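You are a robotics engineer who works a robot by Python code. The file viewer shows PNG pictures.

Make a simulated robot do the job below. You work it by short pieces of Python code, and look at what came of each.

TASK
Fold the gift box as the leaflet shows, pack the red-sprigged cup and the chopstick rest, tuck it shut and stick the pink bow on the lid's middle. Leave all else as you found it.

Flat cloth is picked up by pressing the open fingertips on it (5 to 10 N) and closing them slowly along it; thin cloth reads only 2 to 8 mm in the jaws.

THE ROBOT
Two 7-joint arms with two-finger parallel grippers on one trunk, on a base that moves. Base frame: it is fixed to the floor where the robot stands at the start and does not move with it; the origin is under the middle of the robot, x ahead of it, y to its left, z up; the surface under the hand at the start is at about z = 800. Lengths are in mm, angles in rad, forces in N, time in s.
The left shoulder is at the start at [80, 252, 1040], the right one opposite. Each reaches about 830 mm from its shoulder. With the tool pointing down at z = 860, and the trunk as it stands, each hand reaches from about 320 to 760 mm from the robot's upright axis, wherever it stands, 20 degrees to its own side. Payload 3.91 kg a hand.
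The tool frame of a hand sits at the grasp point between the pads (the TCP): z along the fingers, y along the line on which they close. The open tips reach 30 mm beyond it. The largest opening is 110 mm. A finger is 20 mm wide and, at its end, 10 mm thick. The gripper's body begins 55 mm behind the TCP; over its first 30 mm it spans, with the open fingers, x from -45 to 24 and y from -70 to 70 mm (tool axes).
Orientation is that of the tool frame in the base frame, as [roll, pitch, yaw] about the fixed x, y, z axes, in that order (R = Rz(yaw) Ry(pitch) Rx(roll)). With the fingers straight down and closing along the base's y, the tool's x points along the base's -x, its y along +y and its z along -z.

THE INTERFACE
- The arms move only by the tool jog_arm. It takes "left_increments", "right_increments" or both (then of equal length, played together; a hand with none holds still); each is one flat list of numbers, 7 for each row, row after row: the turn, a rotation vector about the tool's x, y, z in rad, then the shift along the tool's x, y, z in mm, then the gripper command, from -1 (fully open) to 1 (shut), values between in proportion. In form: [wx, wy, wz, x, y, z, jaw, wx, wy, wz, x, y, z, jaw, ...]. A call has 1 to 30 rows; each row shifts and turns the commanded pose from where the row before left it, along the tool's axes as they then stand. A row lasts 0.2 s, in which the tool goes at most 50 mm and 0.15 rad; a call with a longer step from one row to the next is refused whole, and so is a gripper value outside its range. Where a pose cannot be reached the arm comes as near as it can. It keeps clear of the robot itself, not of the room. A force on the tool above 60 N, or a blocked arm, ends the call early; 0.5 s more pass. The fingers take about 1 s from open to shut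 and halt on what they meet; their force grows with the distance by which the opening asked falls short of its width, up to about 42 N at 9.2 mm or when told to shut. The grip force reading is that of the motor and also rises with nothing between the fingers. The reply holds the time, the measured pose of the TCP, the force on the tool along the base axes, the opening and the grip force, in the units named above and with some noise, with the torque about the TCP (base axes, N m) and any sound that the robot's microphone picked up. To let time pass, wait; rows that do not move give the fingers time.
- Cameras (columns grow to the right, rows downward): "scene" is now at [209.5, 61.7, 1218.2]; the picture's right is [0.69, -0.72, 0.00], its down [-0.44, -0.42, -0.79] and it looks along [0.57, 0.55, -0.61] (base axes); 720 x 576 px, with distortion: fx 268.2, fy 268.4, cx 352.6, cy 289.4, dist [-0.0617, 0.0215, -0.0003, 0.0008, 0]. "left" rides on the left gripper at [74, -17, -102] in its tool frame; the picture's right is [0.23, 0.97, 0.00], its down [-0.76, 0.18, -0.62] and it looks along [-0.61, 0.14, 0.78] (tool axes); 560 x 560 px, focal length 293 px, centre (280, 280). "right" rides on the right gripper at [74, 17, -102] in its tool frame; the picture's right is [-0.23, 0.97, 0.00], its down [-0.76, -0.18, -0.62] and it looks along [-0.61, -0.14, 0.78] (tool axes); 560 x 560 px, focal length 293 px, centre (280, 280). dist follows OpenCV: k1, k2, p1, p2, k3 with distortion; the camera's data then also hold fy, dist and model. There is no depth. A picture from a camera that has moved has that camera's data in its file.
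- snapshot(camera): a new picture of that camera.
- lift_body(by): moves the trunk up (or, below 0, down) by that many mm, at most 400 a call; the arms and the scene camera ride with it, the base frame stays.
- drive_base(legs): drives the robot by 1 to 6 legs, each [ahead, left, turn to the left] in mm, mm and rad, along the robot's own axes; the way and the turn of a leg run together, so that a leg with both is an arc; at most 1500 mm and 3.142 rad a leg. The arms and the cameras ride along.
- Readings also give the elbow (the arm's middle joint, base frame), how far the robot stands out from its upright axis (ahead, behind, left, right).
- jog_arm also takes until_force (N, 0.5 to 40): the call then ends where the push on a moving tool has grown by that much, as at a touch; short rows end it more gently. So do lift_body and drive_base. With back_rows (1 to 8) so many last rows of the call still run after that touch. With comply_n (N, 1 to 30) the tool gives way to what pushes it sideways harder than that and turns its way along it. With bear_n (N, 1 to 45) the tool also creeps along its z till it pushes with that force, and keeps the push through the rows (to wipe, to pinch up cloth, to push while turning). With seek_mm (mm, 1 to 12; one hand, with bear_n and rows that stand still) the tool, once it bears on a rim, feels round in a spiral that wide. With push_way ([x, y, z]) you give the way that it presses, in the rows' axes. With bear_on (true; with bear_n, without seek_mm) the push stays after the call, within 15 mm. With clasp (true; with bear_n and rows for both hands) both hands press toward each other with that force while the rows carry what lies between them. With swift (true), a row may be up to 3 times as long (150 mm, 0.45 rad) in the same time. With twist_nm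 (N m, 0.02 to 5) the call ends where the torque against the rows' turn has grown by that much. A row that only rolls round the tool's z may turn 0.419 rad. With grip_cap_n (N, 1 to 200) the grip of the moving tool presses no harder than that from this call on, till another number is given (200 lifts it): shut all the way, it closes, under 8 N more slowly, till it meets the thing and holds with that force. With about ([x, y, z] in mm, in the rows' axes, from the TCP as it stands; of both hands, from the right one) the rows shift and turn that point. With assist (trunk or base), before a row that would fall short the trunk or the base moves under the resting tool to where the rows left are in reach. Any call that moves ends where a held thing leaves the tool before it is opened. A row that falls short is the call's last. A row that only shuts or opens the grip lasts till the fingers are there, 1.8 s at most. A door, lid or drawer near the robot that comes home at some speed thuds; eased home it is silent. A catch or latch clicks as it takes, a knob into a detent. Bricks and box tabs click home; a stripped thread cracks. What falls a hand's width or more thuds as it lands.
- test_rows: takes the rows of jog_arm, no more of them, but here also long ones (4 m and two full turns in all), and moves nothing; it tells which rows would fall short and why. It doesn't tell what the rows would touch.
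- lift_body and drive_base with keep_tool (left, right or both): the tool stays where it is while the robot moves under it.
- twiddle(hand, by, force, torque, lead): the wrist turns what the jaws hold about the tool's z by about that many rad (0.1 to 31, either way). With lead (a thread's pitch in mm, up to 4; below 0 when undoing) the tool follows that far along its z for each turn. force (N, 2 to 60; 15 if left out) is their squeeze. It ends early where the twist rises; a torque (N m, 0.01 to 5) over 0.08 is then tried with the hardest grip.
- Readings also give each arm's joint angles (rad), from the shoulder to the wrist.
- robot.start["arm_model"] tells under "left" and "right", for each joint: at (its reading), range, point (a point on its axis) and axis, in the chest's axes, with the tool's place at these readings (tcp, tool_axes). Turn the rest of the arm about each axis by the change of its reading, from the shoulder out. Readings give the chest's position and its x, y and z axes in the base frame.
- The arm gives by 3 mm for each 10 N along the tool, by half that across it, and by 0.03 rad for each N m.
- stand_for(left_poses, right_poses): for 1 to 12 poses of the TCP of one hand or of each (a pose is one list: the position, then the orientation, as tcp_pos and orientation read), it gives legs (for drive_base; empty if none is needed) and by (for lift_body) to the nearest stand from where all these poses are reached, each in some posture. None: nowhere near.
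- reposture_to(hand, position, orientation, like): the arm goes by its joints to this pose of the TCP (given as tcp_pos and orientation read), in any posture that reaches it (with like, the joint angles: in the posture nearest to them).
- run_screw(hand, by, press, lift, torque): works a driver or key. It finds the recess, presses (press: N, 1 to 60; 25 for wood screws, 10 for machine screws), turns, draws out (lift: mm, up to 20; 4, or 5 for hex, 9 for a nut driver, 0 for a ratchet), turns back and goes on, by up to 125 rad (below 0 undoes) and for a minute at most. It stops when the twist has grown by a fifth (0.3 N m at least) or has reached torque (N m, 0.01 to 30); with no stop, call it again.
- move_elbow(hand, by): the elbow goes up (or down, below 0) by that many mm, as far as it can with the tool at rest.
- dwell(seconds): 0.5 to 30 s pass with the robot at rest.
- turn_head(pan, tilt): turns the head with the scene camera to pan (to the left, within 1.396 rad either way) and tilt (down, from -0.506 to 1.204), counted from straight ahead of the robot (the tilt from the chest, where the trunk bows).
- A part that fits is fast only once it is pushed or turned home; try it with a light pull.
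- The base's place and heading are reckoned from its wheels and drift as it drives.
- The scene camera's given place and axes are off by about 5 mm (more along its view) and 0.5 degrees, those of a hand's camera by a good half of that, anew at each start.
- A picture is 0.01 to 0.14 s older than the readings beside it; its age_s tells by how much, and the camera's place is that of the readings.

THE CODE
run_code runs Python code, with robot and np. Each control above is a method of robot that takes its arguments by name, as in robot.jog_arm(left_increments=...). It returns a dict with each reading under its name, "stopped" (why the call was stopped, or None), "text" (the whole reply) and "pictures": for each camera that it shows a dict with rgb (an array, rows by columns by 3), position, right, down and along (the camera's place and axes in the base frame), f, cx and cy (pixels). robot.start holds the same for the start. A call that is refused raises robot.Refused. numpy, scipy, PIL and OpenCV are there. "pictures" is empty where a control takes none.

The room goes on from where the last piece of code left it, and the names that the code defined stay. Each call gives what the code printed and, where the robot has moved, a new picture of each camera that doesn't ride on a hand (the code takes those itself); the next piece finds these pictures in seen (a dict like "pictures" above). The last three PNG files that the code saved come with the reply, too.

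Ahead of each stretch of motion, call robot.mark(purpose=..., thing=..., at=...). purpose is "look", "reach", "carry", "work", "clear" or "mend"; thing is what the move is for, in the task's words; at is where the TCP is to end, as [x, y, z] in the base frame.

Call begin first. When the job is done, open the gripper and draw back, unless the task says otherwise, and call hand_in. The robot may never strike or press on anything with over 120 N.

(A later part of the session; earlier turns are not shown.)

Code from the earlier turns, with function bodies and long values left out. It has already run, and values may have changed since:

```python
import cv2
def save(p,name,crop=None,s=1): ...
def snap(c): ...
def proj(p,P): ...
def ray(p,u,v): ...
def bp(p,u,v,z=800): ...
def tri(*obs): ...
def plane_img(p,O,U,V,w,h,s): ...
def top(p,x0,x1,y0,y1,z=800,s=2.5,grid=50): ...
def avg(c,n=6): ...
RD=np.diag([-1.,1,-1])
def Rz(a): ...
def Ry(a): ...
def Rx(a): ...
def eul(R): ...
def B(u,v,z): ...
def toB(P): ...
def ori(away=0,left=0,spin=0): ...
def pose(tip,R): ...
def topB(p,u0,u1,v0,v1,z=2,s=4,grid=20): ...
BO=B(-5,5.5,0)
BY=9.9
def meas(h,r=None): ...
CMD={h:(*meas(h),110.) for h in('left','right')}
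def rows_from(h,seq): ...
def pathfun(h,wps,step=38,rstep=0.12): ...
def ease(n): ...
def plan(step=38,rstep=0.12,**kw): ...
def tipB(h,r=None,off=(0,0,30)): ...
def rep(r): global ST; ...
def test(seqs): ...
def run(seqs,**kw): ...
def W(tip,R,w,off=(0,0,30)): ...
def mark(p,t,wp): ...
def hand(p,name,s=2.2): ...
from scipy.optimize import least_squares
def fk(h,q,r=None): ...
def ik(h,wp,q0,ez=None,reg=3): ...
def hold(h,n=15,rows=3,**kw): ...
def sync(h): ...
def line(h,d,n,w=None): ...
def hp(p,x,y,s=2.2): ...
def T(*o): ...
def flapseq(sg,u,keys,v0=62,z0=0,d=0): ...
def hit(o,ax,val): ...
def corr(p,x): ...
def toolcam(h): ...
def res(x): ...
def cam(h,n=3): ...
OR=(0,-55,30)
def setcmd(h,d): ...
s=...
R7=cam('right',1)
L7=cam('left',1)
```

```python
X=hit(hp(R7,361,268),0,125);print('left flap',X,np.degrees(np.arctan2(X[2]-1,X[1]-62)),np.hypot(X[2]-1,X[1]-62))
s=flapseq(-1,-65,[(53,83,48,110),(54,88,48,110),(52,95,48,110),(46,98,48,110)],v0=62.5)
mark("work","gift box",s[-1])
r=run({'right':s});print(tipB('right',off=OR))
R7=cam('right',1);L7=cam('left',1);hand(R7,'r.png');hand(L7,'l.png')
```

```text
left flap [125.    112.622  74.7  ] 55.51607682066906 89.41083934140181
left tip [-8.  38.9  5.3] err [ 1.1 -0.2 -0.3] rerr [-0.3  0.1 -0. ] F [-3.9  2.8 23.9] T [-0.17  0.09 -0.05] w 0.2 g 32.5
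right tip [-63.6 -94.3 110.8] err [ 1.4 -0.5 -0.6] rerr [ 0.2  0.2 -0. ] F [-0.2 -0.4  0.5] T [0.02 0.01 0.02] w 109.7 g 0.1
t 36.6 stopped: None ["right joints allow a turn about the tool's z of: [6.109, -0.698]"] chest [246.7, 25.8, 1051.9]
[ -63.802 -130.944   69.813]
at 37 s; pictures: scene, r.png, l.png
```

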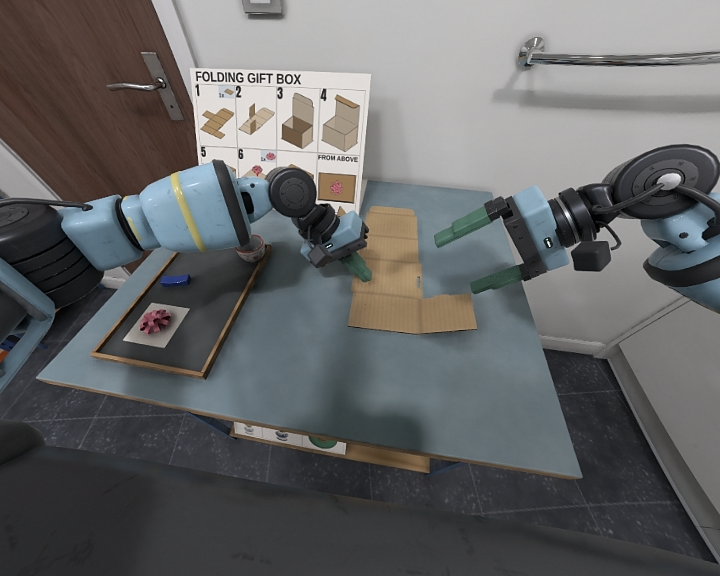

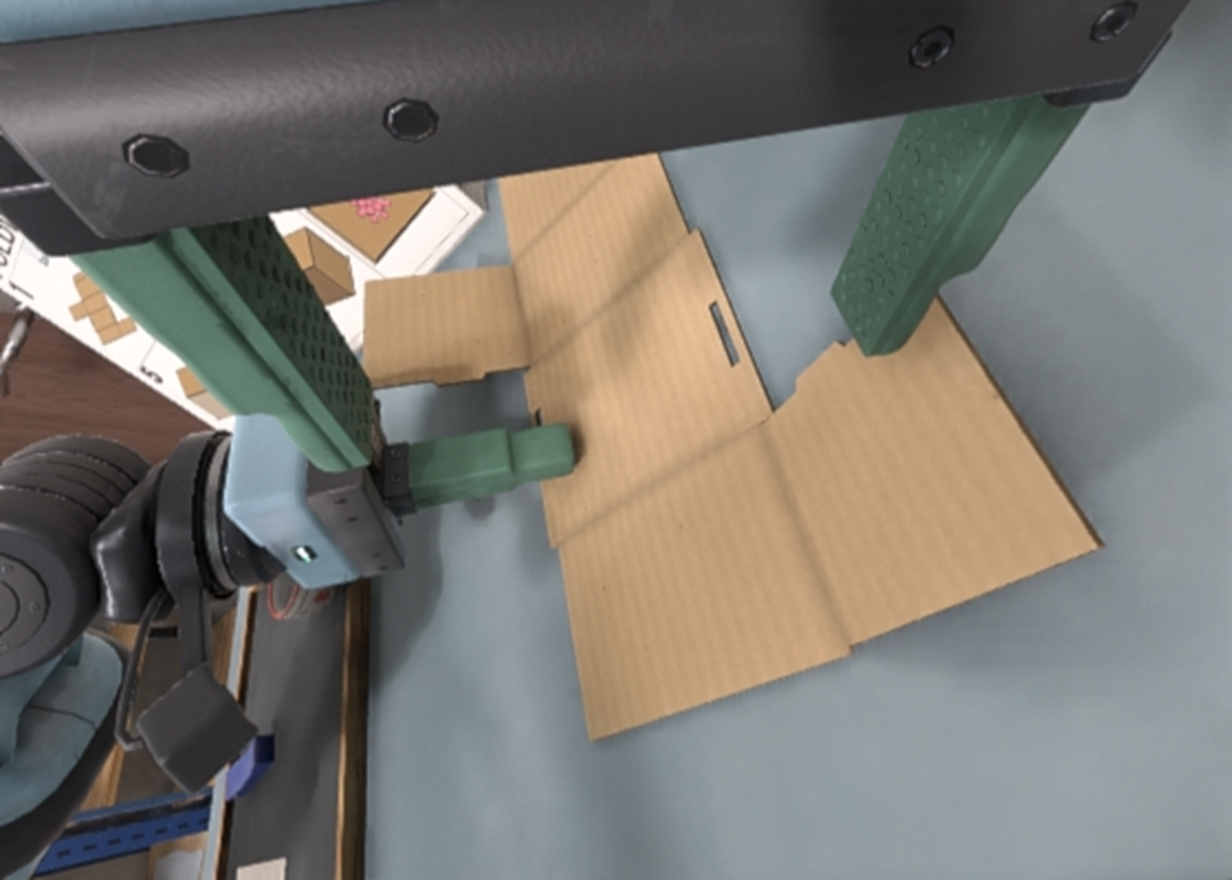

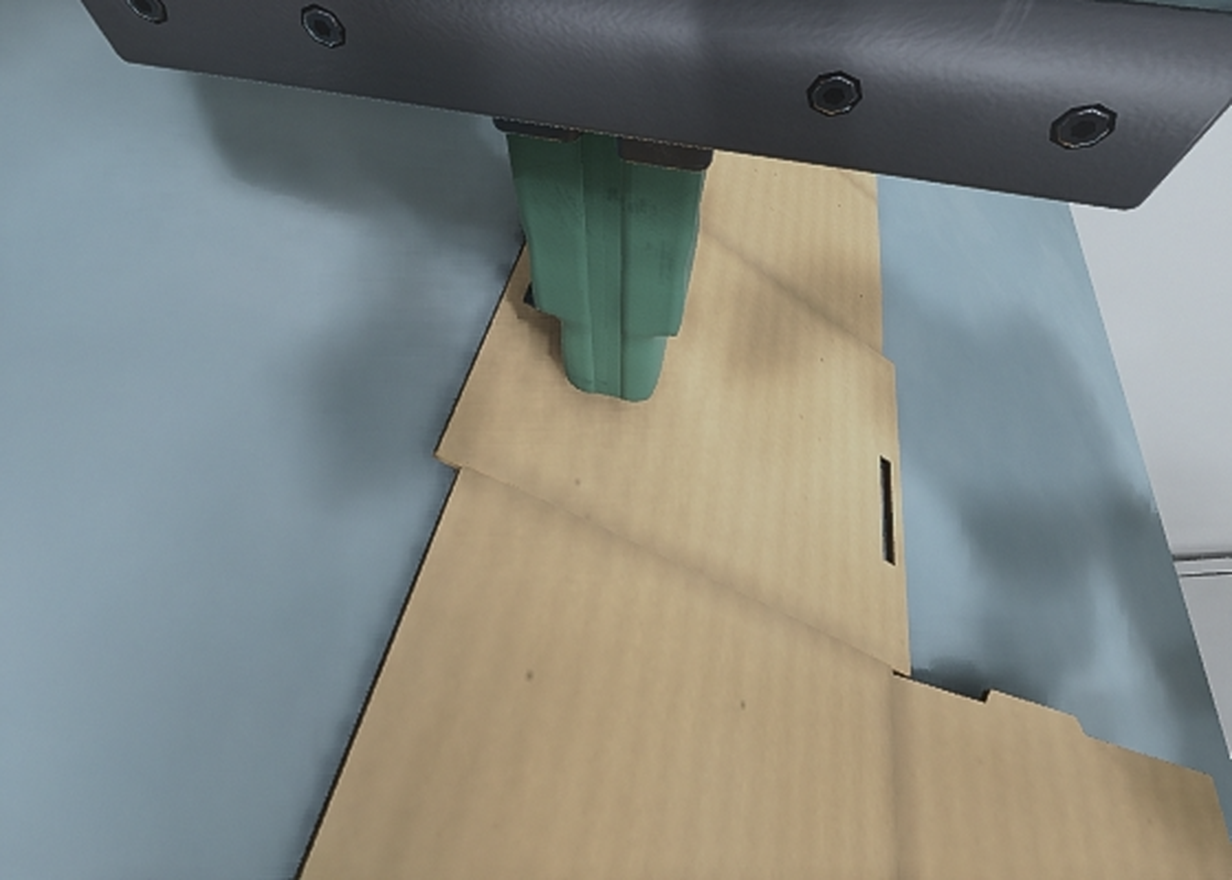

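```python
def ori2(away=0,left=0):return Rz(BY)@Rx(-left)@Ry(away)@RD
UF=-45.;VR=-62.3
def onflap(sg,uh,vh,ph,a,b,away,w,ta=None,d=17):
    ta=90-ph if ta is None else ta;c,s_=np.cos(np.radians(ph)),np.sin(np.radians(ph))
    return W((uh+sg*a,vh+sg*b*c,1+b*s_),ori2(away,sg*ta),w,(0,sg*w/2,30-d))
s=flapseq(-1,-65,[(36,99,48,110),(22,99,48,110),(12,97,48,110),(11,88,48,110),(16,79,48,106),(26,75,48,96),(36,73,48,84)],v0=62.5)
for k in np.linspace(0,1,10)[1:]:
    s.append(onflap(-1,UF,VR,40+50*k,20+44*k,88-36*k,-45*k,74-58*k,48*(1-k)))
test({'right':s})
mark("work","gift box",s[-1])
r=run({'right':s})
R7=cam('right',2);L7=cam('left',2);hand(R7,'r.png');hand(L7,'l.png');save(np.hstack([topB(R7,-80,70,-100,10,s=6),topB(L7,-80,70,-100,10,s=6)]),'t.png')
```

```text
every row is in reach
left tip [-7.8 38.8  5.3] err [ 1.3 -0.3 -0.3] rerr [-0.3  0.1 -0. ] F [-3.5  3.6 23.4] T [-0.09  0.1  -0.05] w 0.2 g 31.8
right tip [-95.8 -54.4  41. ] err [ 1.  -0.1 -0.1] rerr [ 0.2 -0.4 -0.2] F [ 1.2 -1.4  0.4] T [ 0.03 -0.01 -0.02] w 15.7 g 0.6
t 40.3 stopped: None ["right joints allow a turn about the tool's z of: [4.887, -2.269]"] chest [246.7, 25.7, 1051.9]
at 40 s; pictures: scene, r.png, l.png, t.png
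```

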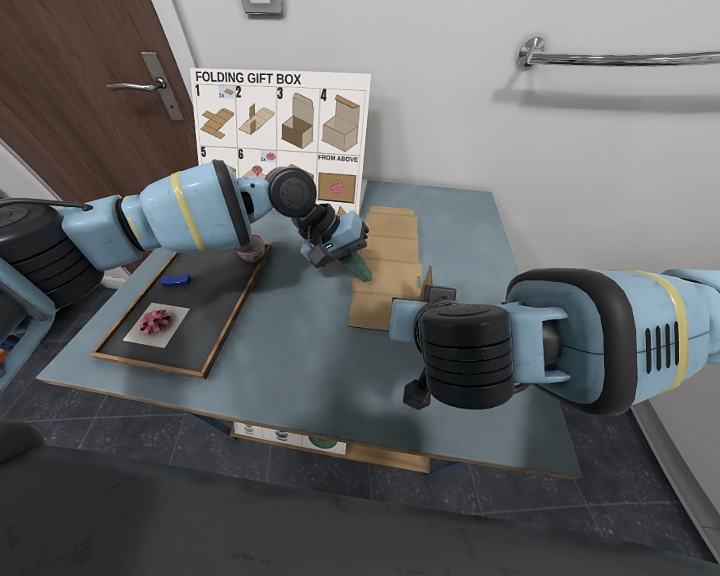

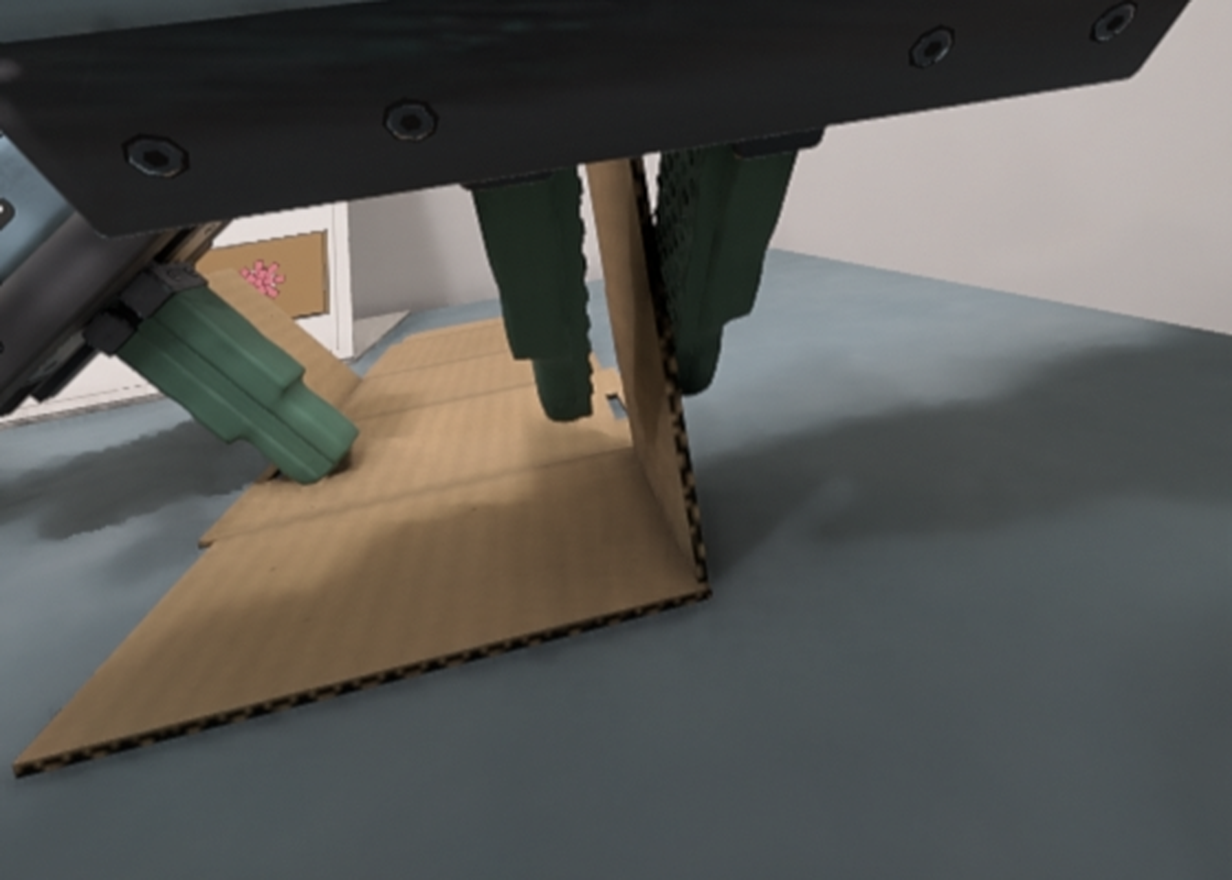

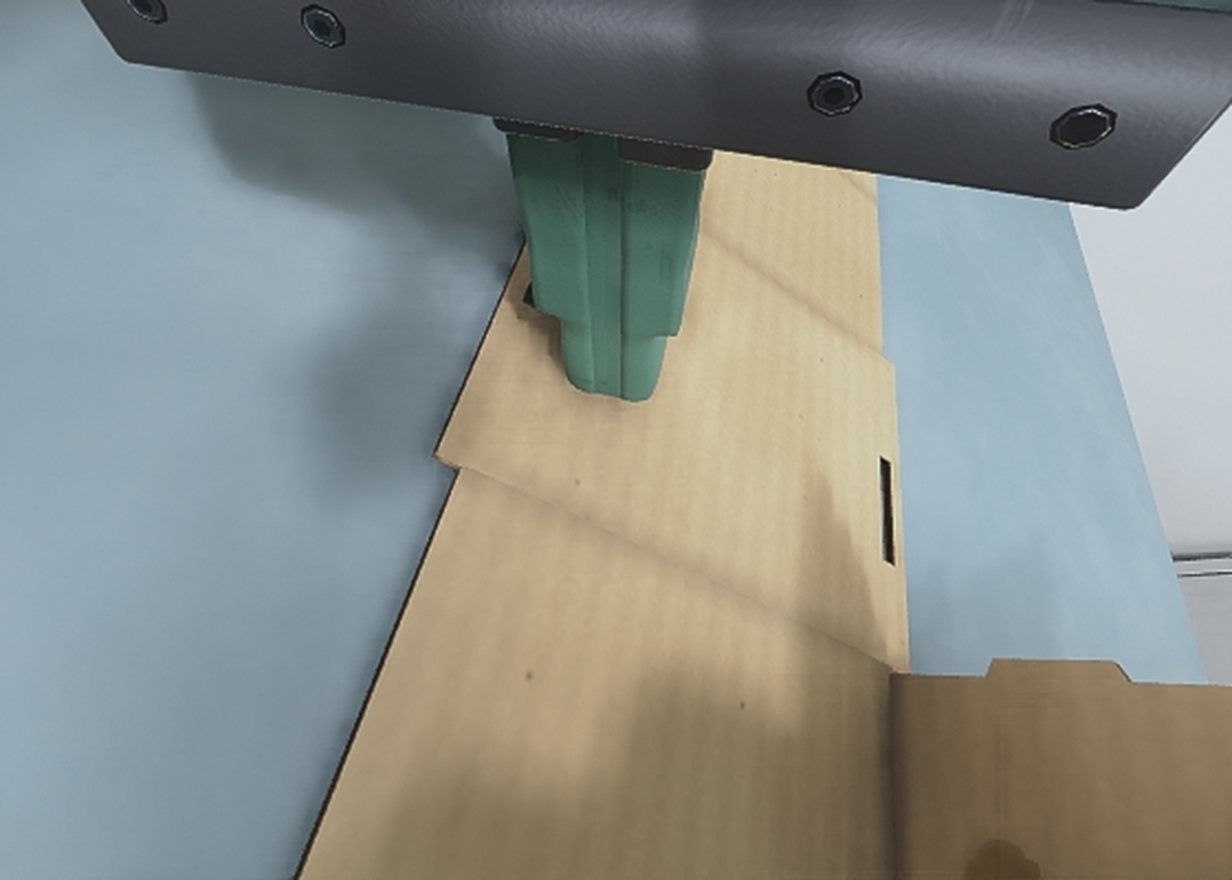

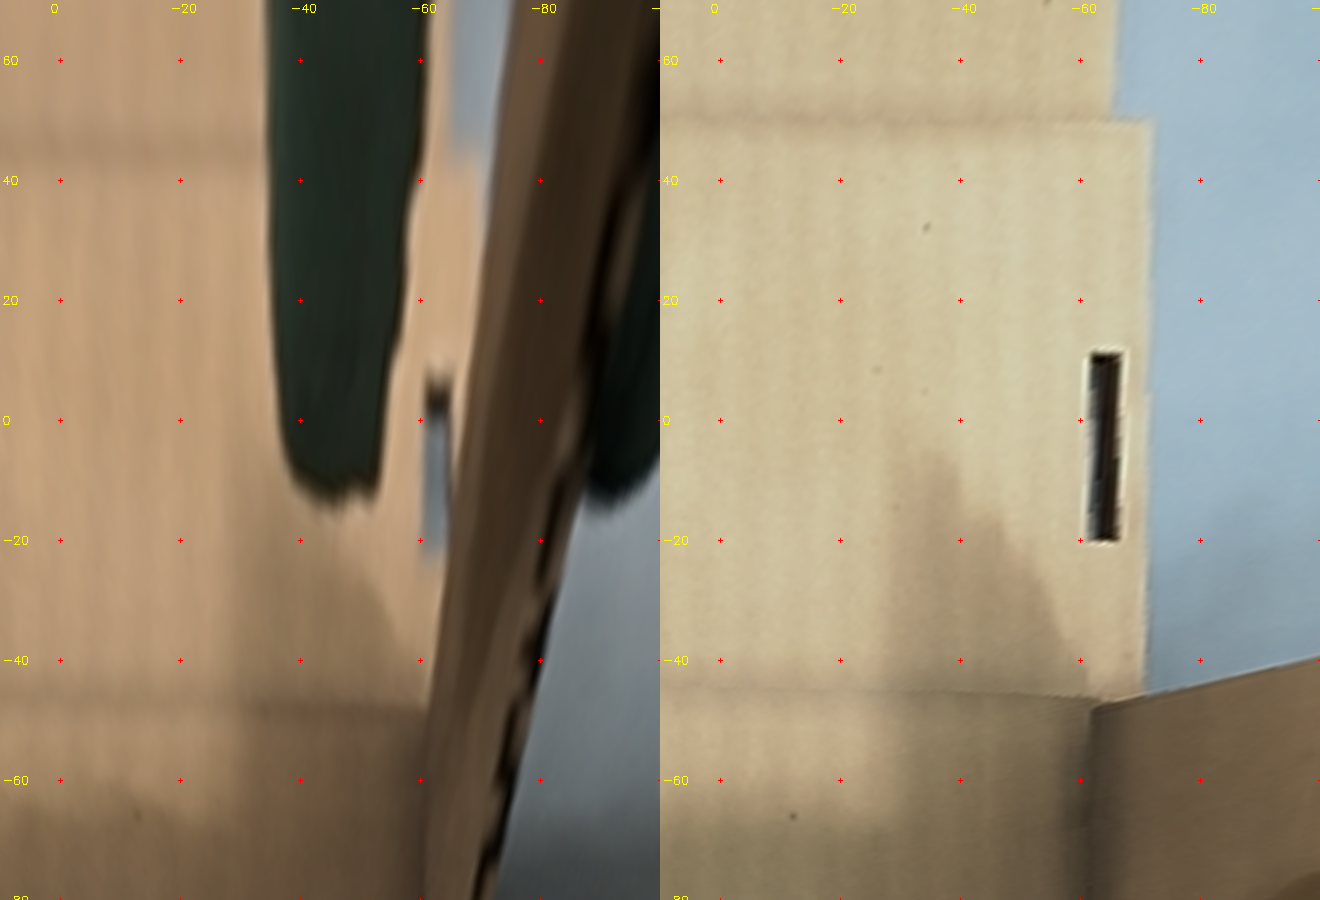

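```python
HL=47.2;HW=62.2;WH=77.3;FL=91.5;LL=91.;TL=30.;ZH=1.0
def model(fw=0,bw=0,rf=0,lf=0,lid=0,tk=0,off=0.):
    # polygons in the box frame; off: offset toward the inner (upper) face
    out={};o=np.array([0,0,off])
    out['base']=np.array([[-HL,68.8,0],[-HL,-68.8,0],[HL,-68.8,0],[HL,68.8,0]])+o+[0,0,ZH]
    for sg,th,ph,n in((1,bw,lf,'b'),(-1,fw,rf,'f')):
        M=np.diag([sg,sg,1.]);Rw=Ry(-th);t=np.array([HL,0,ZH])
        f=lambda P:((np.array(P,float))@Rw.T+t)@M
        out[n+'slot']=(np.array([[-9.5,59.8,ZH],[21.5,59.8,ZH],[21.5,64.6,ZH],[-9.5,64.6,ZH]])+o)@M
        out[n+'wall']=f(np.array([[0,63.3,0],[WH,63.3,0],[WH,-63.3,0],[0,-63.3,0]])+o)
        fl=np.array([[1.3,0,0],[1.3,26,0],[-2.3,27.6,0],[-2.3,52.6,0],[1.3,54.3,0],[1.3,FL,0],[75.7,FL,0],[75.7,0,0]])+o
        out[n+'flap']=f(fl@Rx(ph).T+[0,HW,0])
        if sg==1:
            g=lambda P:f(np.array(P,float)@Ry(-lid).T+[WH+.5,0,0])
            out['lid']=g(np.array([[0,63.3,0],[LL,63.3,0],[LL,-63.3,0],[0,-63.3,0]])+o)
            out['tuck']=g((np.array([[0,58,0],[TL-10,58,0],[TL-3,55,0],[TL,48,0],[TL,-48,0],[TL-3,-55,0],[TL-10,-58,0],[0,-58,0]])+o)@Ry(-tk).T+[LL,0,0])
    return out
def fromB(P):return np.asarray(P,float)@Rz(BY).T+BO
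def fitbox(ob,apply=True):
    global BO,BY
    def f(x):
        e=[]
        for (p,u,v),M in ob: e+=list(proj(p,fromB(Rz(x[3])@np.array(M,float)+x[:3]))-[u,v])
        return e+[x[2]*0.7]
    s=least_squares(f,np.zeros(4),loss='soft_l1');print('fit',s.x,'res',s.fun.round(1))
    if apply: BO=B(s.x[0],s.x[1],0);BY+=s.x[3]
    return s.x
def overlay(p,m,name,s=2.2,crop=None):
    hd='dist' not in p
    im=p['rgb'][:400][::-1,::-1] if hd else p['rgb']
    x0,y0=0,0
    if crop: x0,y0,x1,y1=crop;im=im[y0:y1,x0:x1]
    im=cv2.resize(np.ascontiguousarray(im),None,fx=s,fy=s,interpolation=cv2.INTER_CUBIC)
    for k,P in m.items():
        Pw=fromB(P)
        if ((Pw-p['position'])@p['along']).min()<5: continue
        uv=proj(p,Pw)
        if hd: uv=np.array([559,399])-uv
        uv=(uv+.5-[x0,y0])*s-.5
        cv2.polylines(im,[np.round(uv*8).astype(np.int32)],True,(255,0,60),1,cv2.LINE_AA,3)
    if name: save(im,name)
    return im
zt=2.2
fitbox([(hp(L7,436,455),(-HL,68.8,zt)),(hp(L7,910,673),(-HL,-68.8,zt)),(hp(L7,895,364),(HL,-68.8,zt)),(hp(L7,895,565),(-21.5,-64.6,zt)),(hp(L7,880,456),(9.5,-59.8,zt))],False)
fitbox([(hp(R7,13,764),(-HL-WH,63.3,zt)),(hp(R7,710,589),(-HL-WH,-63.3,zt)),(hp(R7,198,543),(-HL,68.8,zt)),(hp(R7,616,368),(HL,-68.8,zt)),(hp(R7,607,394),(9.5,-59.8,zt)),(hp(R7,615,419),(-21.5,-59.8,zt))])
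m=model(rf=88,lf=55,off=1.2);overlay(R7,m,'r.png');overlay(L7,m,'l.png');print(BO,BY,tipB('right'))
```

```text
fit [ 1.1    2.038  2.641 -0.935] res [-0.5 -0.   0.5 -1.   0.4  0.2  0.3 -0.1 -0.1  0.7  1.8]
fit [ 2.97  -1.383 -1.219 -1.095] res [ 0.1 -0.2  0.  -0.  -0.4  0.7  0.7  0.8  0.5 -0.1 -1.  -0.4 -0.9]
[765.324 100.747 800.   ] 8.804581749087843 [-97.717 -54.857  41.049]
at 40 s; pictures: r.png, l.png
```

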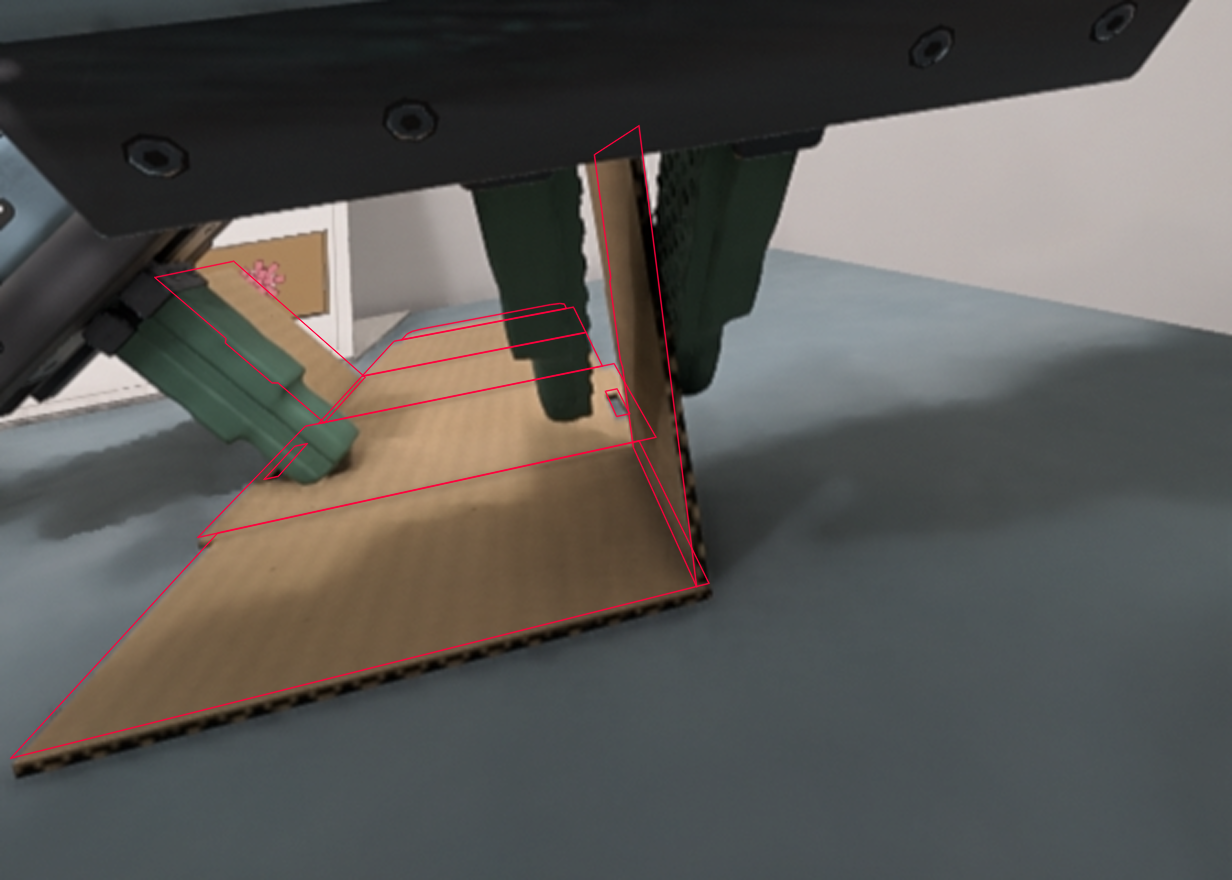

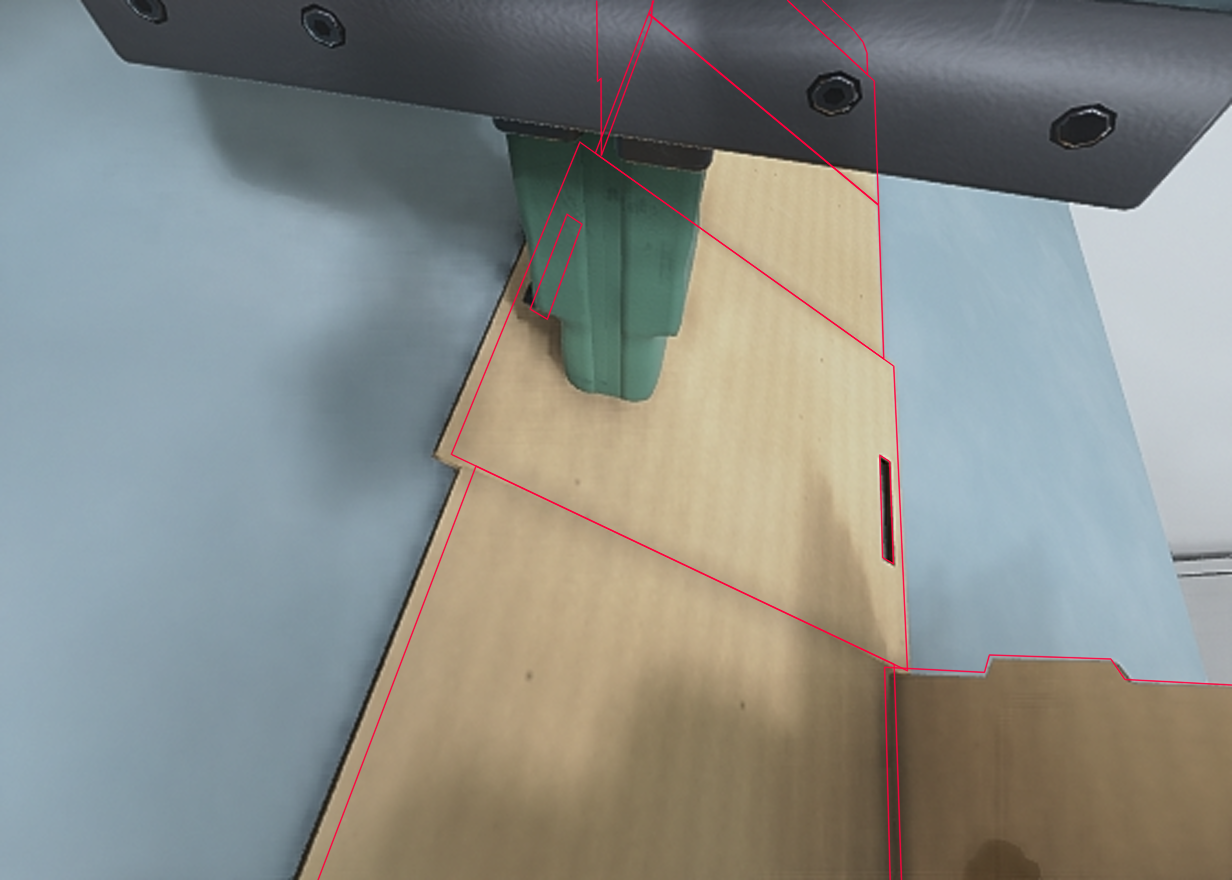

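```python
def onwall(sg,th,away,a,b,v,w=0,uh=47.7,zh=0.4,d=17,dz=0):
    c,s_=np.cos(np.radians(th)),np.sin(np.radians(th))
    return W((sg*(uh+a*c-b*s_),sg*v,zh+a*s_+b*c+dz),ori2(away,0),w,(0,0,30-d))
g=[onwall(-1,0,-45,62.5,52.5,58,8),onwall(-1,0,-45,62.5,52.5,61.6,0),onwall(-1,0,-45,62.5,52.5,61.6,0)]
ths=[3,8,15,23,31,39,47,55,62,69,75,79,81]
aw=lambda t:float(np.interp(t,[0,55,69,90],[-45,10,17,21]))
s=[onwall(-1,t,aw(t),62.5,52.5,61.6,dz=-0.8) for t in ths]
test({'right':g+s+[onwall(-1,93,21,62.5,52.5,61.6)]})
mark("work","gift box",onwall(-1,90,21,62.5,52.5,61.6))
r=run({'right':g},grip_cap_n=14)
```

```text
every row is in reach
left tip [-11.6  40.    5.3] err [ 1.3 -0.3 -0.3] rerr [-0.3 -0.  -0. ] F [-3.   2.4 22.4] T [-0.18  0.09  0.  ] w 0.2 g 32.5
right tip [-98.1 -62.3  40.7] err [ 0.1 -0.8 -0.2] rerr [0.2 0.  0.1] F [-0.9  2.1 -0.3] T [0.17 0.13 0.25] w 2.3 g 41.5
t 41.3 stopped: None ["right joints allow a turn about the tool's z of: [4.712, -2.269]"] chest [246.6, 25.9, 1051.7]
at 41 s; pictures: scene
```

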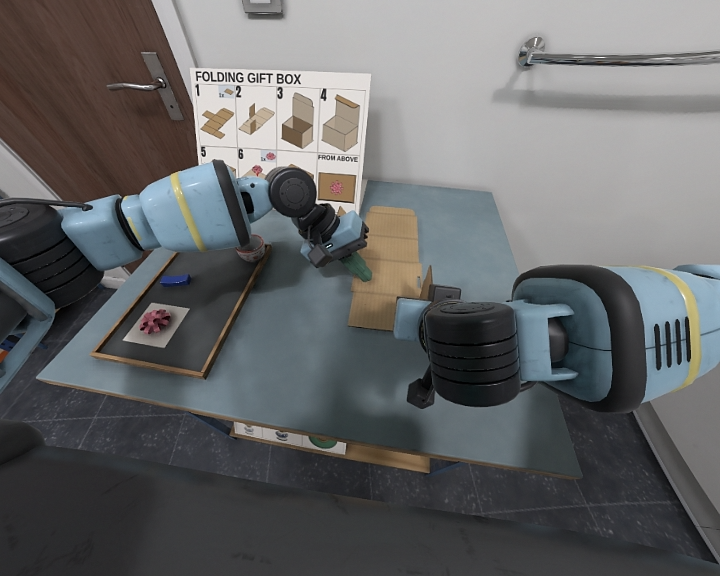

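```python
q=robot.snapshot(camera='right');print(q['text']);hand(q['pictures']['right'],'r.png',1.6)
```

```text
taken
at 41 s; pictures: r.png
```

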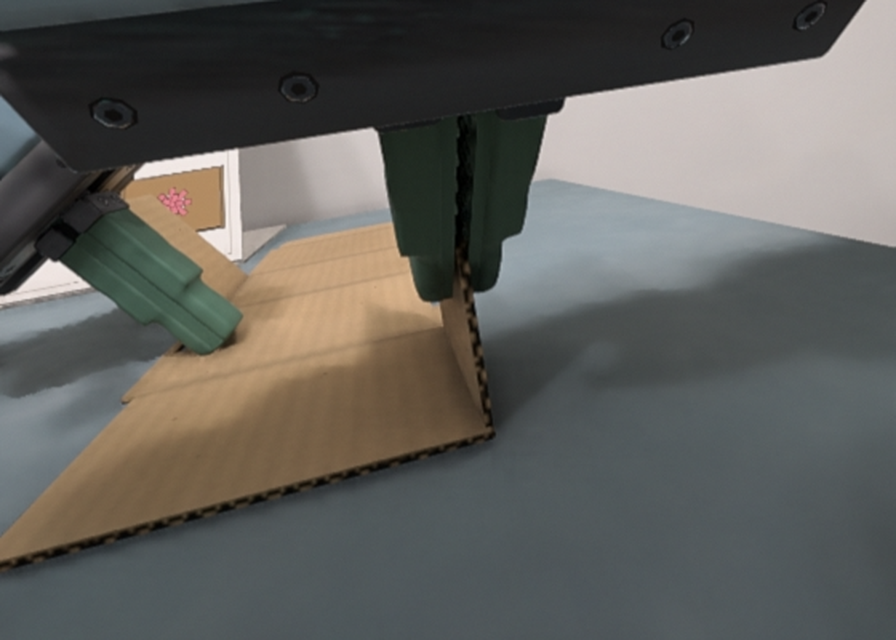

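```python
r=run({'right':s[:8]},grip_cap_n=14)
R7=cam('right',1);L7=cam('left',1);m=model(fw=55,rf=90,lf=55,off=0);overlay(R7,m,'r.png');overlay(L7,m,'l.png')
```

```text
left tip [-12.4  39.7   6.9] err [ 0.3 -0.6  1.3] rerr [-0.3 -0.1  0.2] F [-1.6  2.6 23.3] T [-0.19  0.07  0.04] w 0.2 g 32.5
right tip [-44.  -61.5  65.2] err [-0.3 -0.3  1. ] rerr [0.7 0.5 0.2] F [-2.4 -1.7  5.2] T [-0.03  0.16  0.  ] w 2.4 g 14.0
t 43.3 stopped: None ["right joints allow a turn about the tool's z of: [5.061, -0.873]"] chest [246.2, 25.0, 1052.4]
at 43 s; pictures: scene, r.png, l.png
```

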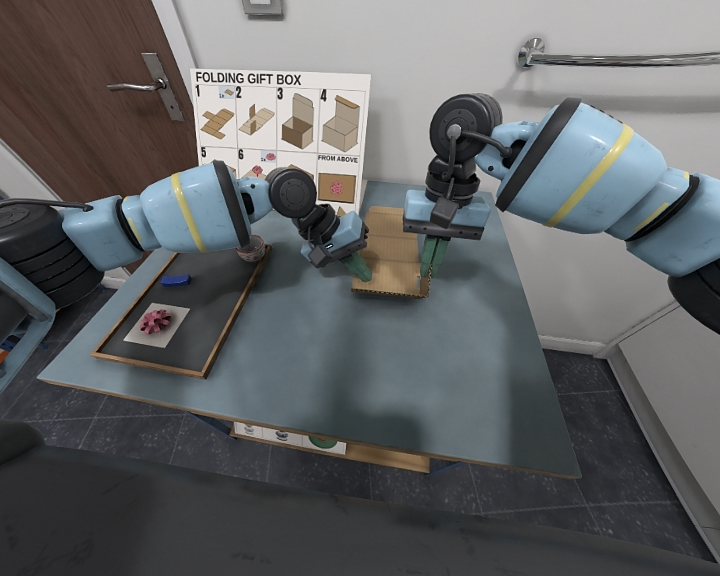

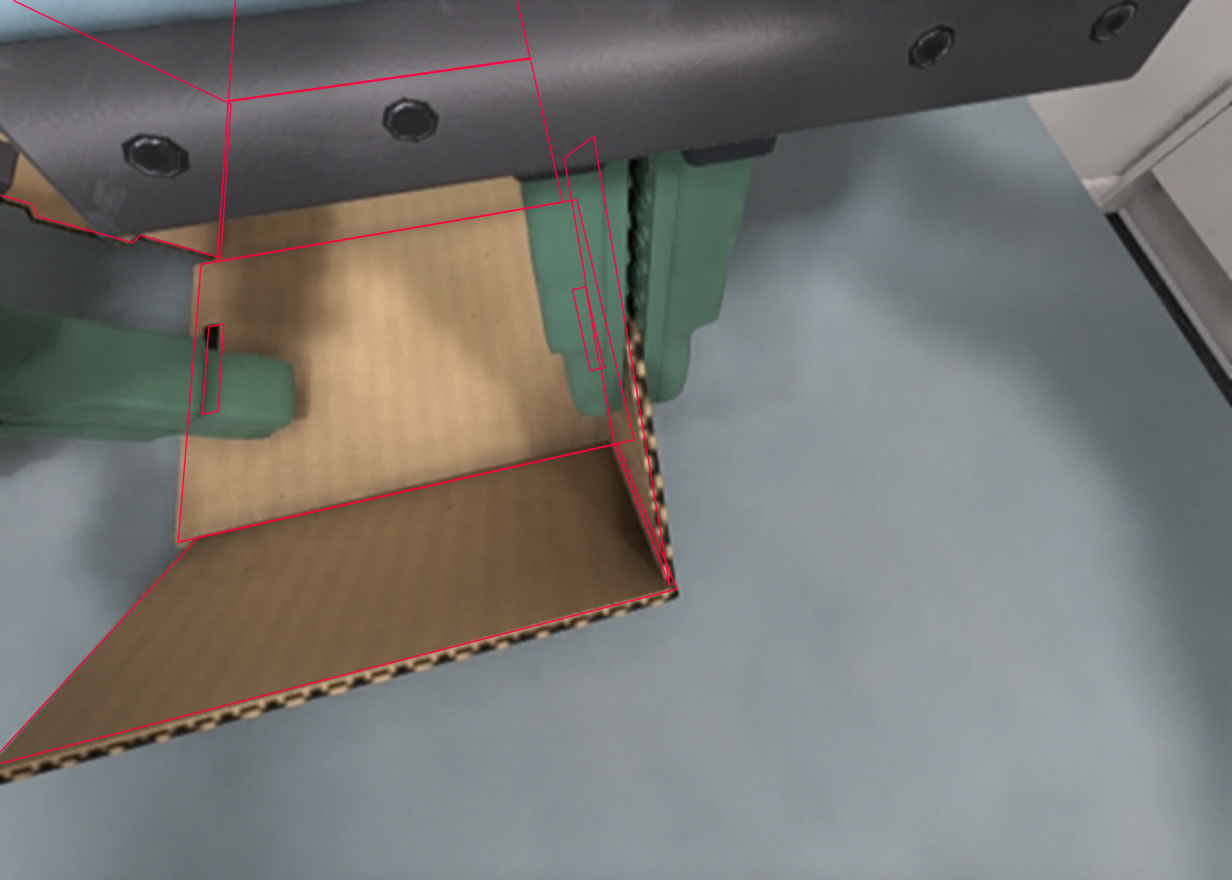

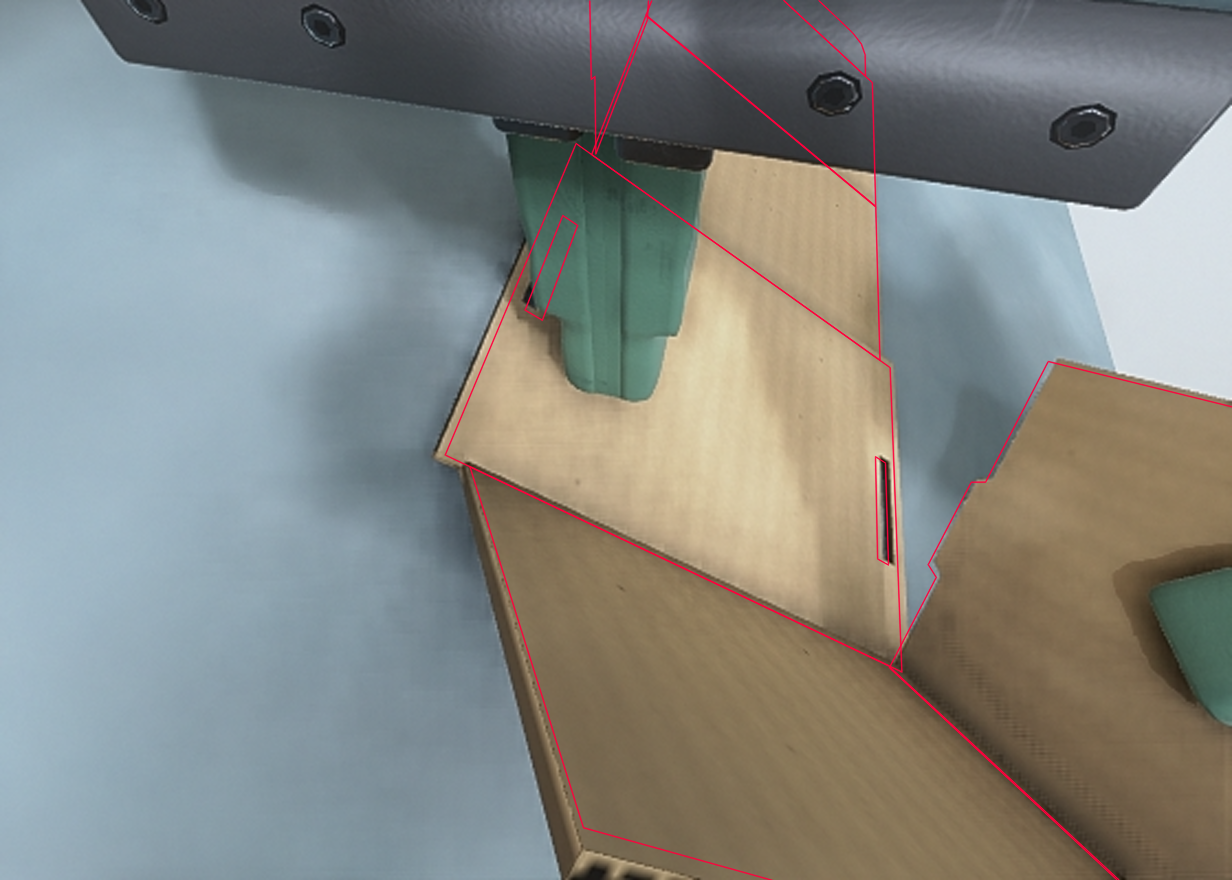

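```python
r=run({'right':s[8:12]})
R7=cam('right',2);L7=cam('left',2);m=model(fw=78,rf=90,lf=55,off=0);overlay(R7,m,'r.png');overlay(L7,m,'l.png');save(avg('scene',4),'s.png',(330,210,470,320),8)
```

```text
left tip [-12.4  39.7   6.8] err [ 0.3 -0.6  1.2] rerr [-0.4 -0.2  0.1] F [ 0.   2.1 24. ] T [-0.16 -0.02  0.  ] w 0.2 g 32.3
right tip [-15.6 -61.2  58.8] err [-1.5  0.1  3.7] rerr [ 0.6  0.9 -0.1] F [-1.2  0.3  7.4] T [-0.06  0.33 -0.05] w 2.8 g 15.3
t 44.5 stopped: None ["right joints allow a turn about the tool's z of: [5.411, -0.698]"] chest [246.1, 25.8, 1051.3]
at 45 s; pictures: scene, r.png, l.png, s.png
```

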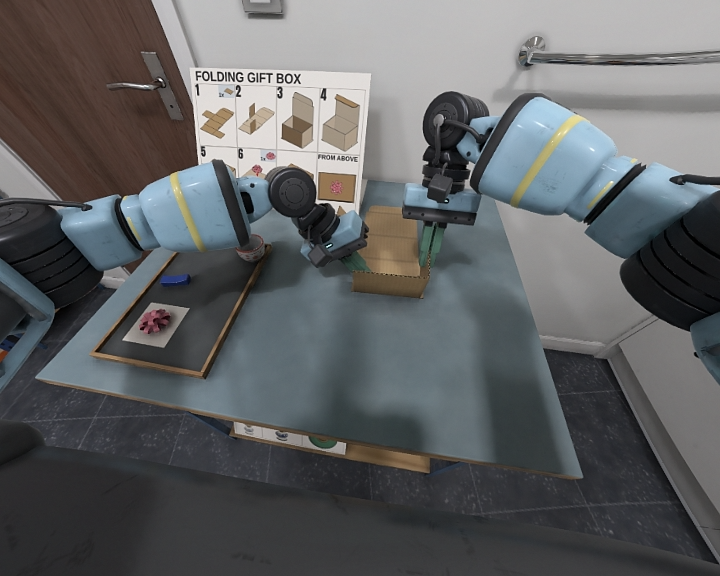

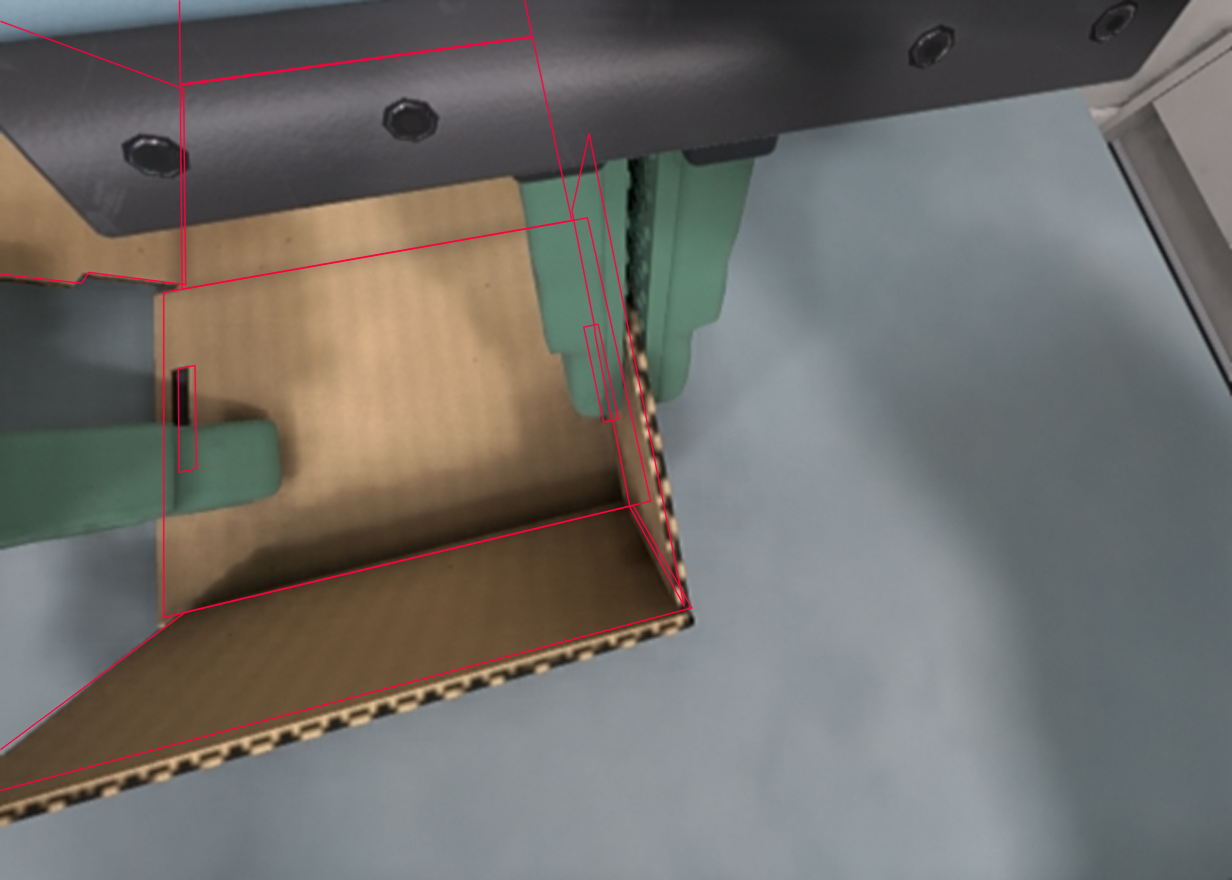

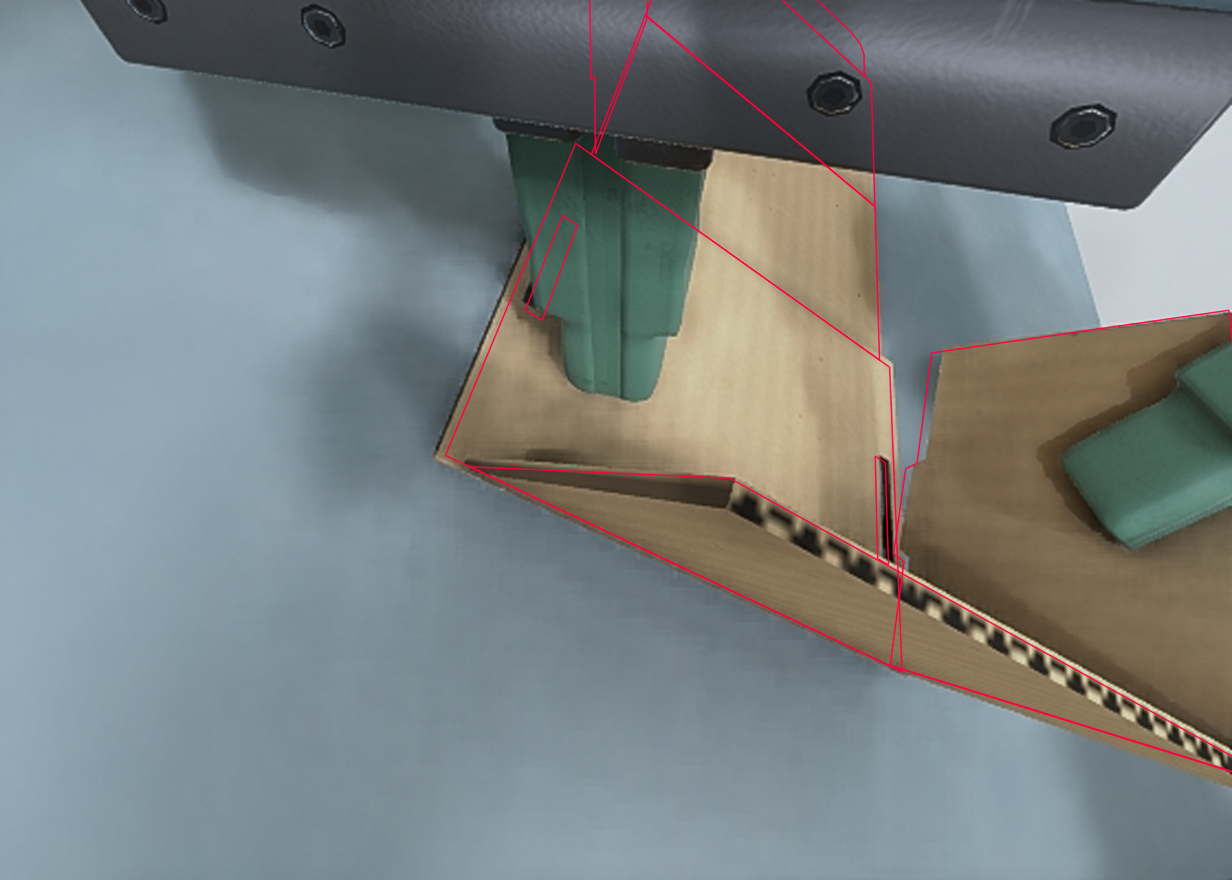

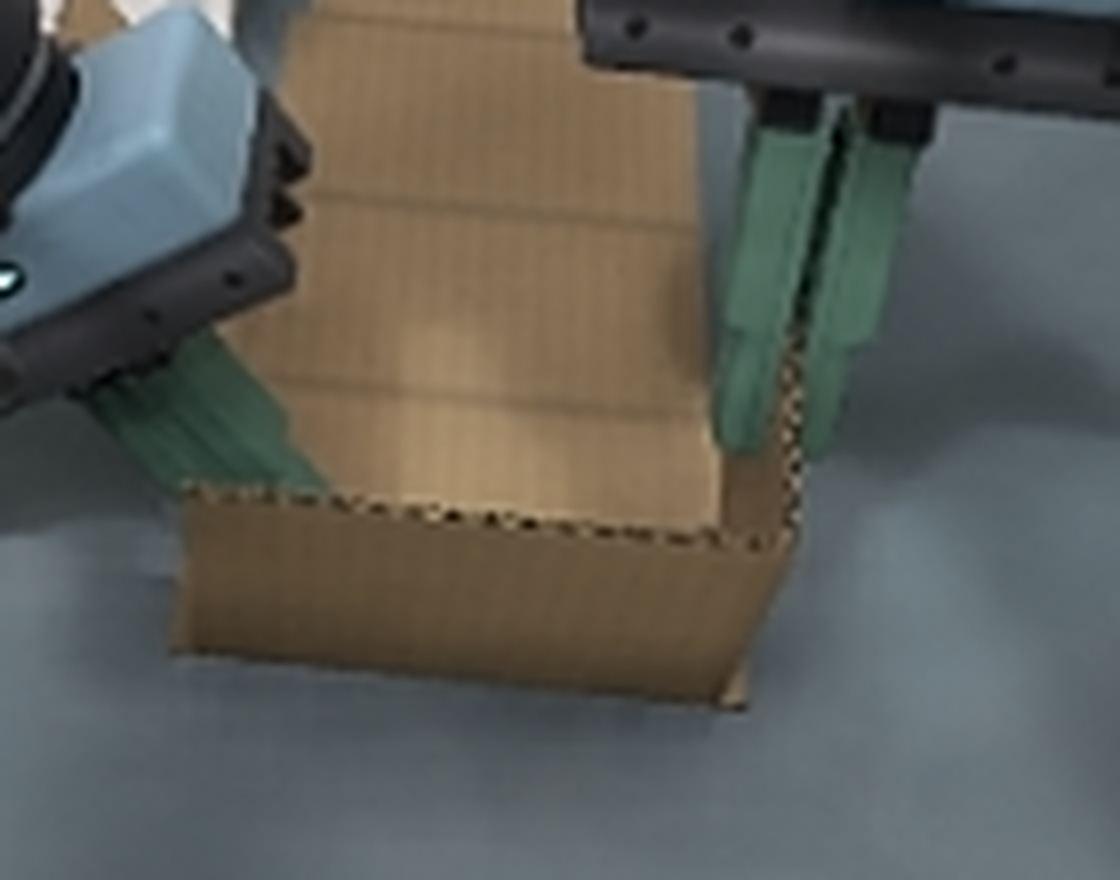

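```python
s2=[onwall(-1,t,min(aw(t),21),62.5,52.5,61.9,dz=-0.8) for t in (83,87,90,92,94,95)]
r=run({'right':s2});print(r['text'][-400:])
R7=cam('right',2);L7=cam('left',2);m=model(fw=90,rf=90,lf=55,off=0);overlay(R7,m,'r.png');save(avg('scene',4),'s.png',(330,210,470,320),8)
```

```text
left tip [-12.4  39.7   6.9] err [ 0.3 -0.6  1.3] rerr [-0.4 -0.2  0.1] F [ 0.3  1.6 23.6] T [-0.2  -0.05  0.07] w 0.2 g 32.9
right tip [  2.3 -61.2  45.8] err [-1.4  0.5  4.3] rerr [ 0.4  0.5 -0.1] F [-6.4  0.3  7.3] T [-0.16  0.34 -0.03] w 2.8 g 15.0
t 46.0 stopped: None ["right joints allow a turn about the tool's z of: [5.411, -0.524]", 'heard: click'] chest [245.8, 25.8, 1051.3]
_elbow: [636.0, -161.2, 1042.0]
right joints allow a turn about the tool's z of: [5.411, -0.524]
trunk travel left (down, up): [-303.0, 212.0]
robot x, y, heading: [189.0, 13.7, 0.166]
stands out: [731.0, 317.0, 464.0, 317.0]
chest position: [245.8, 25.8, 1051.3]
chest axes: [[0.8231, 0.1386, -0.5508], [-0.1662, 0.9861, -0.0002], [0.5431, 0.0917, 0.8347]]
head pan, tilt: [0.122, 0.88]
heard: click
at 46 s; pictures: scene, r.png, s.png
```

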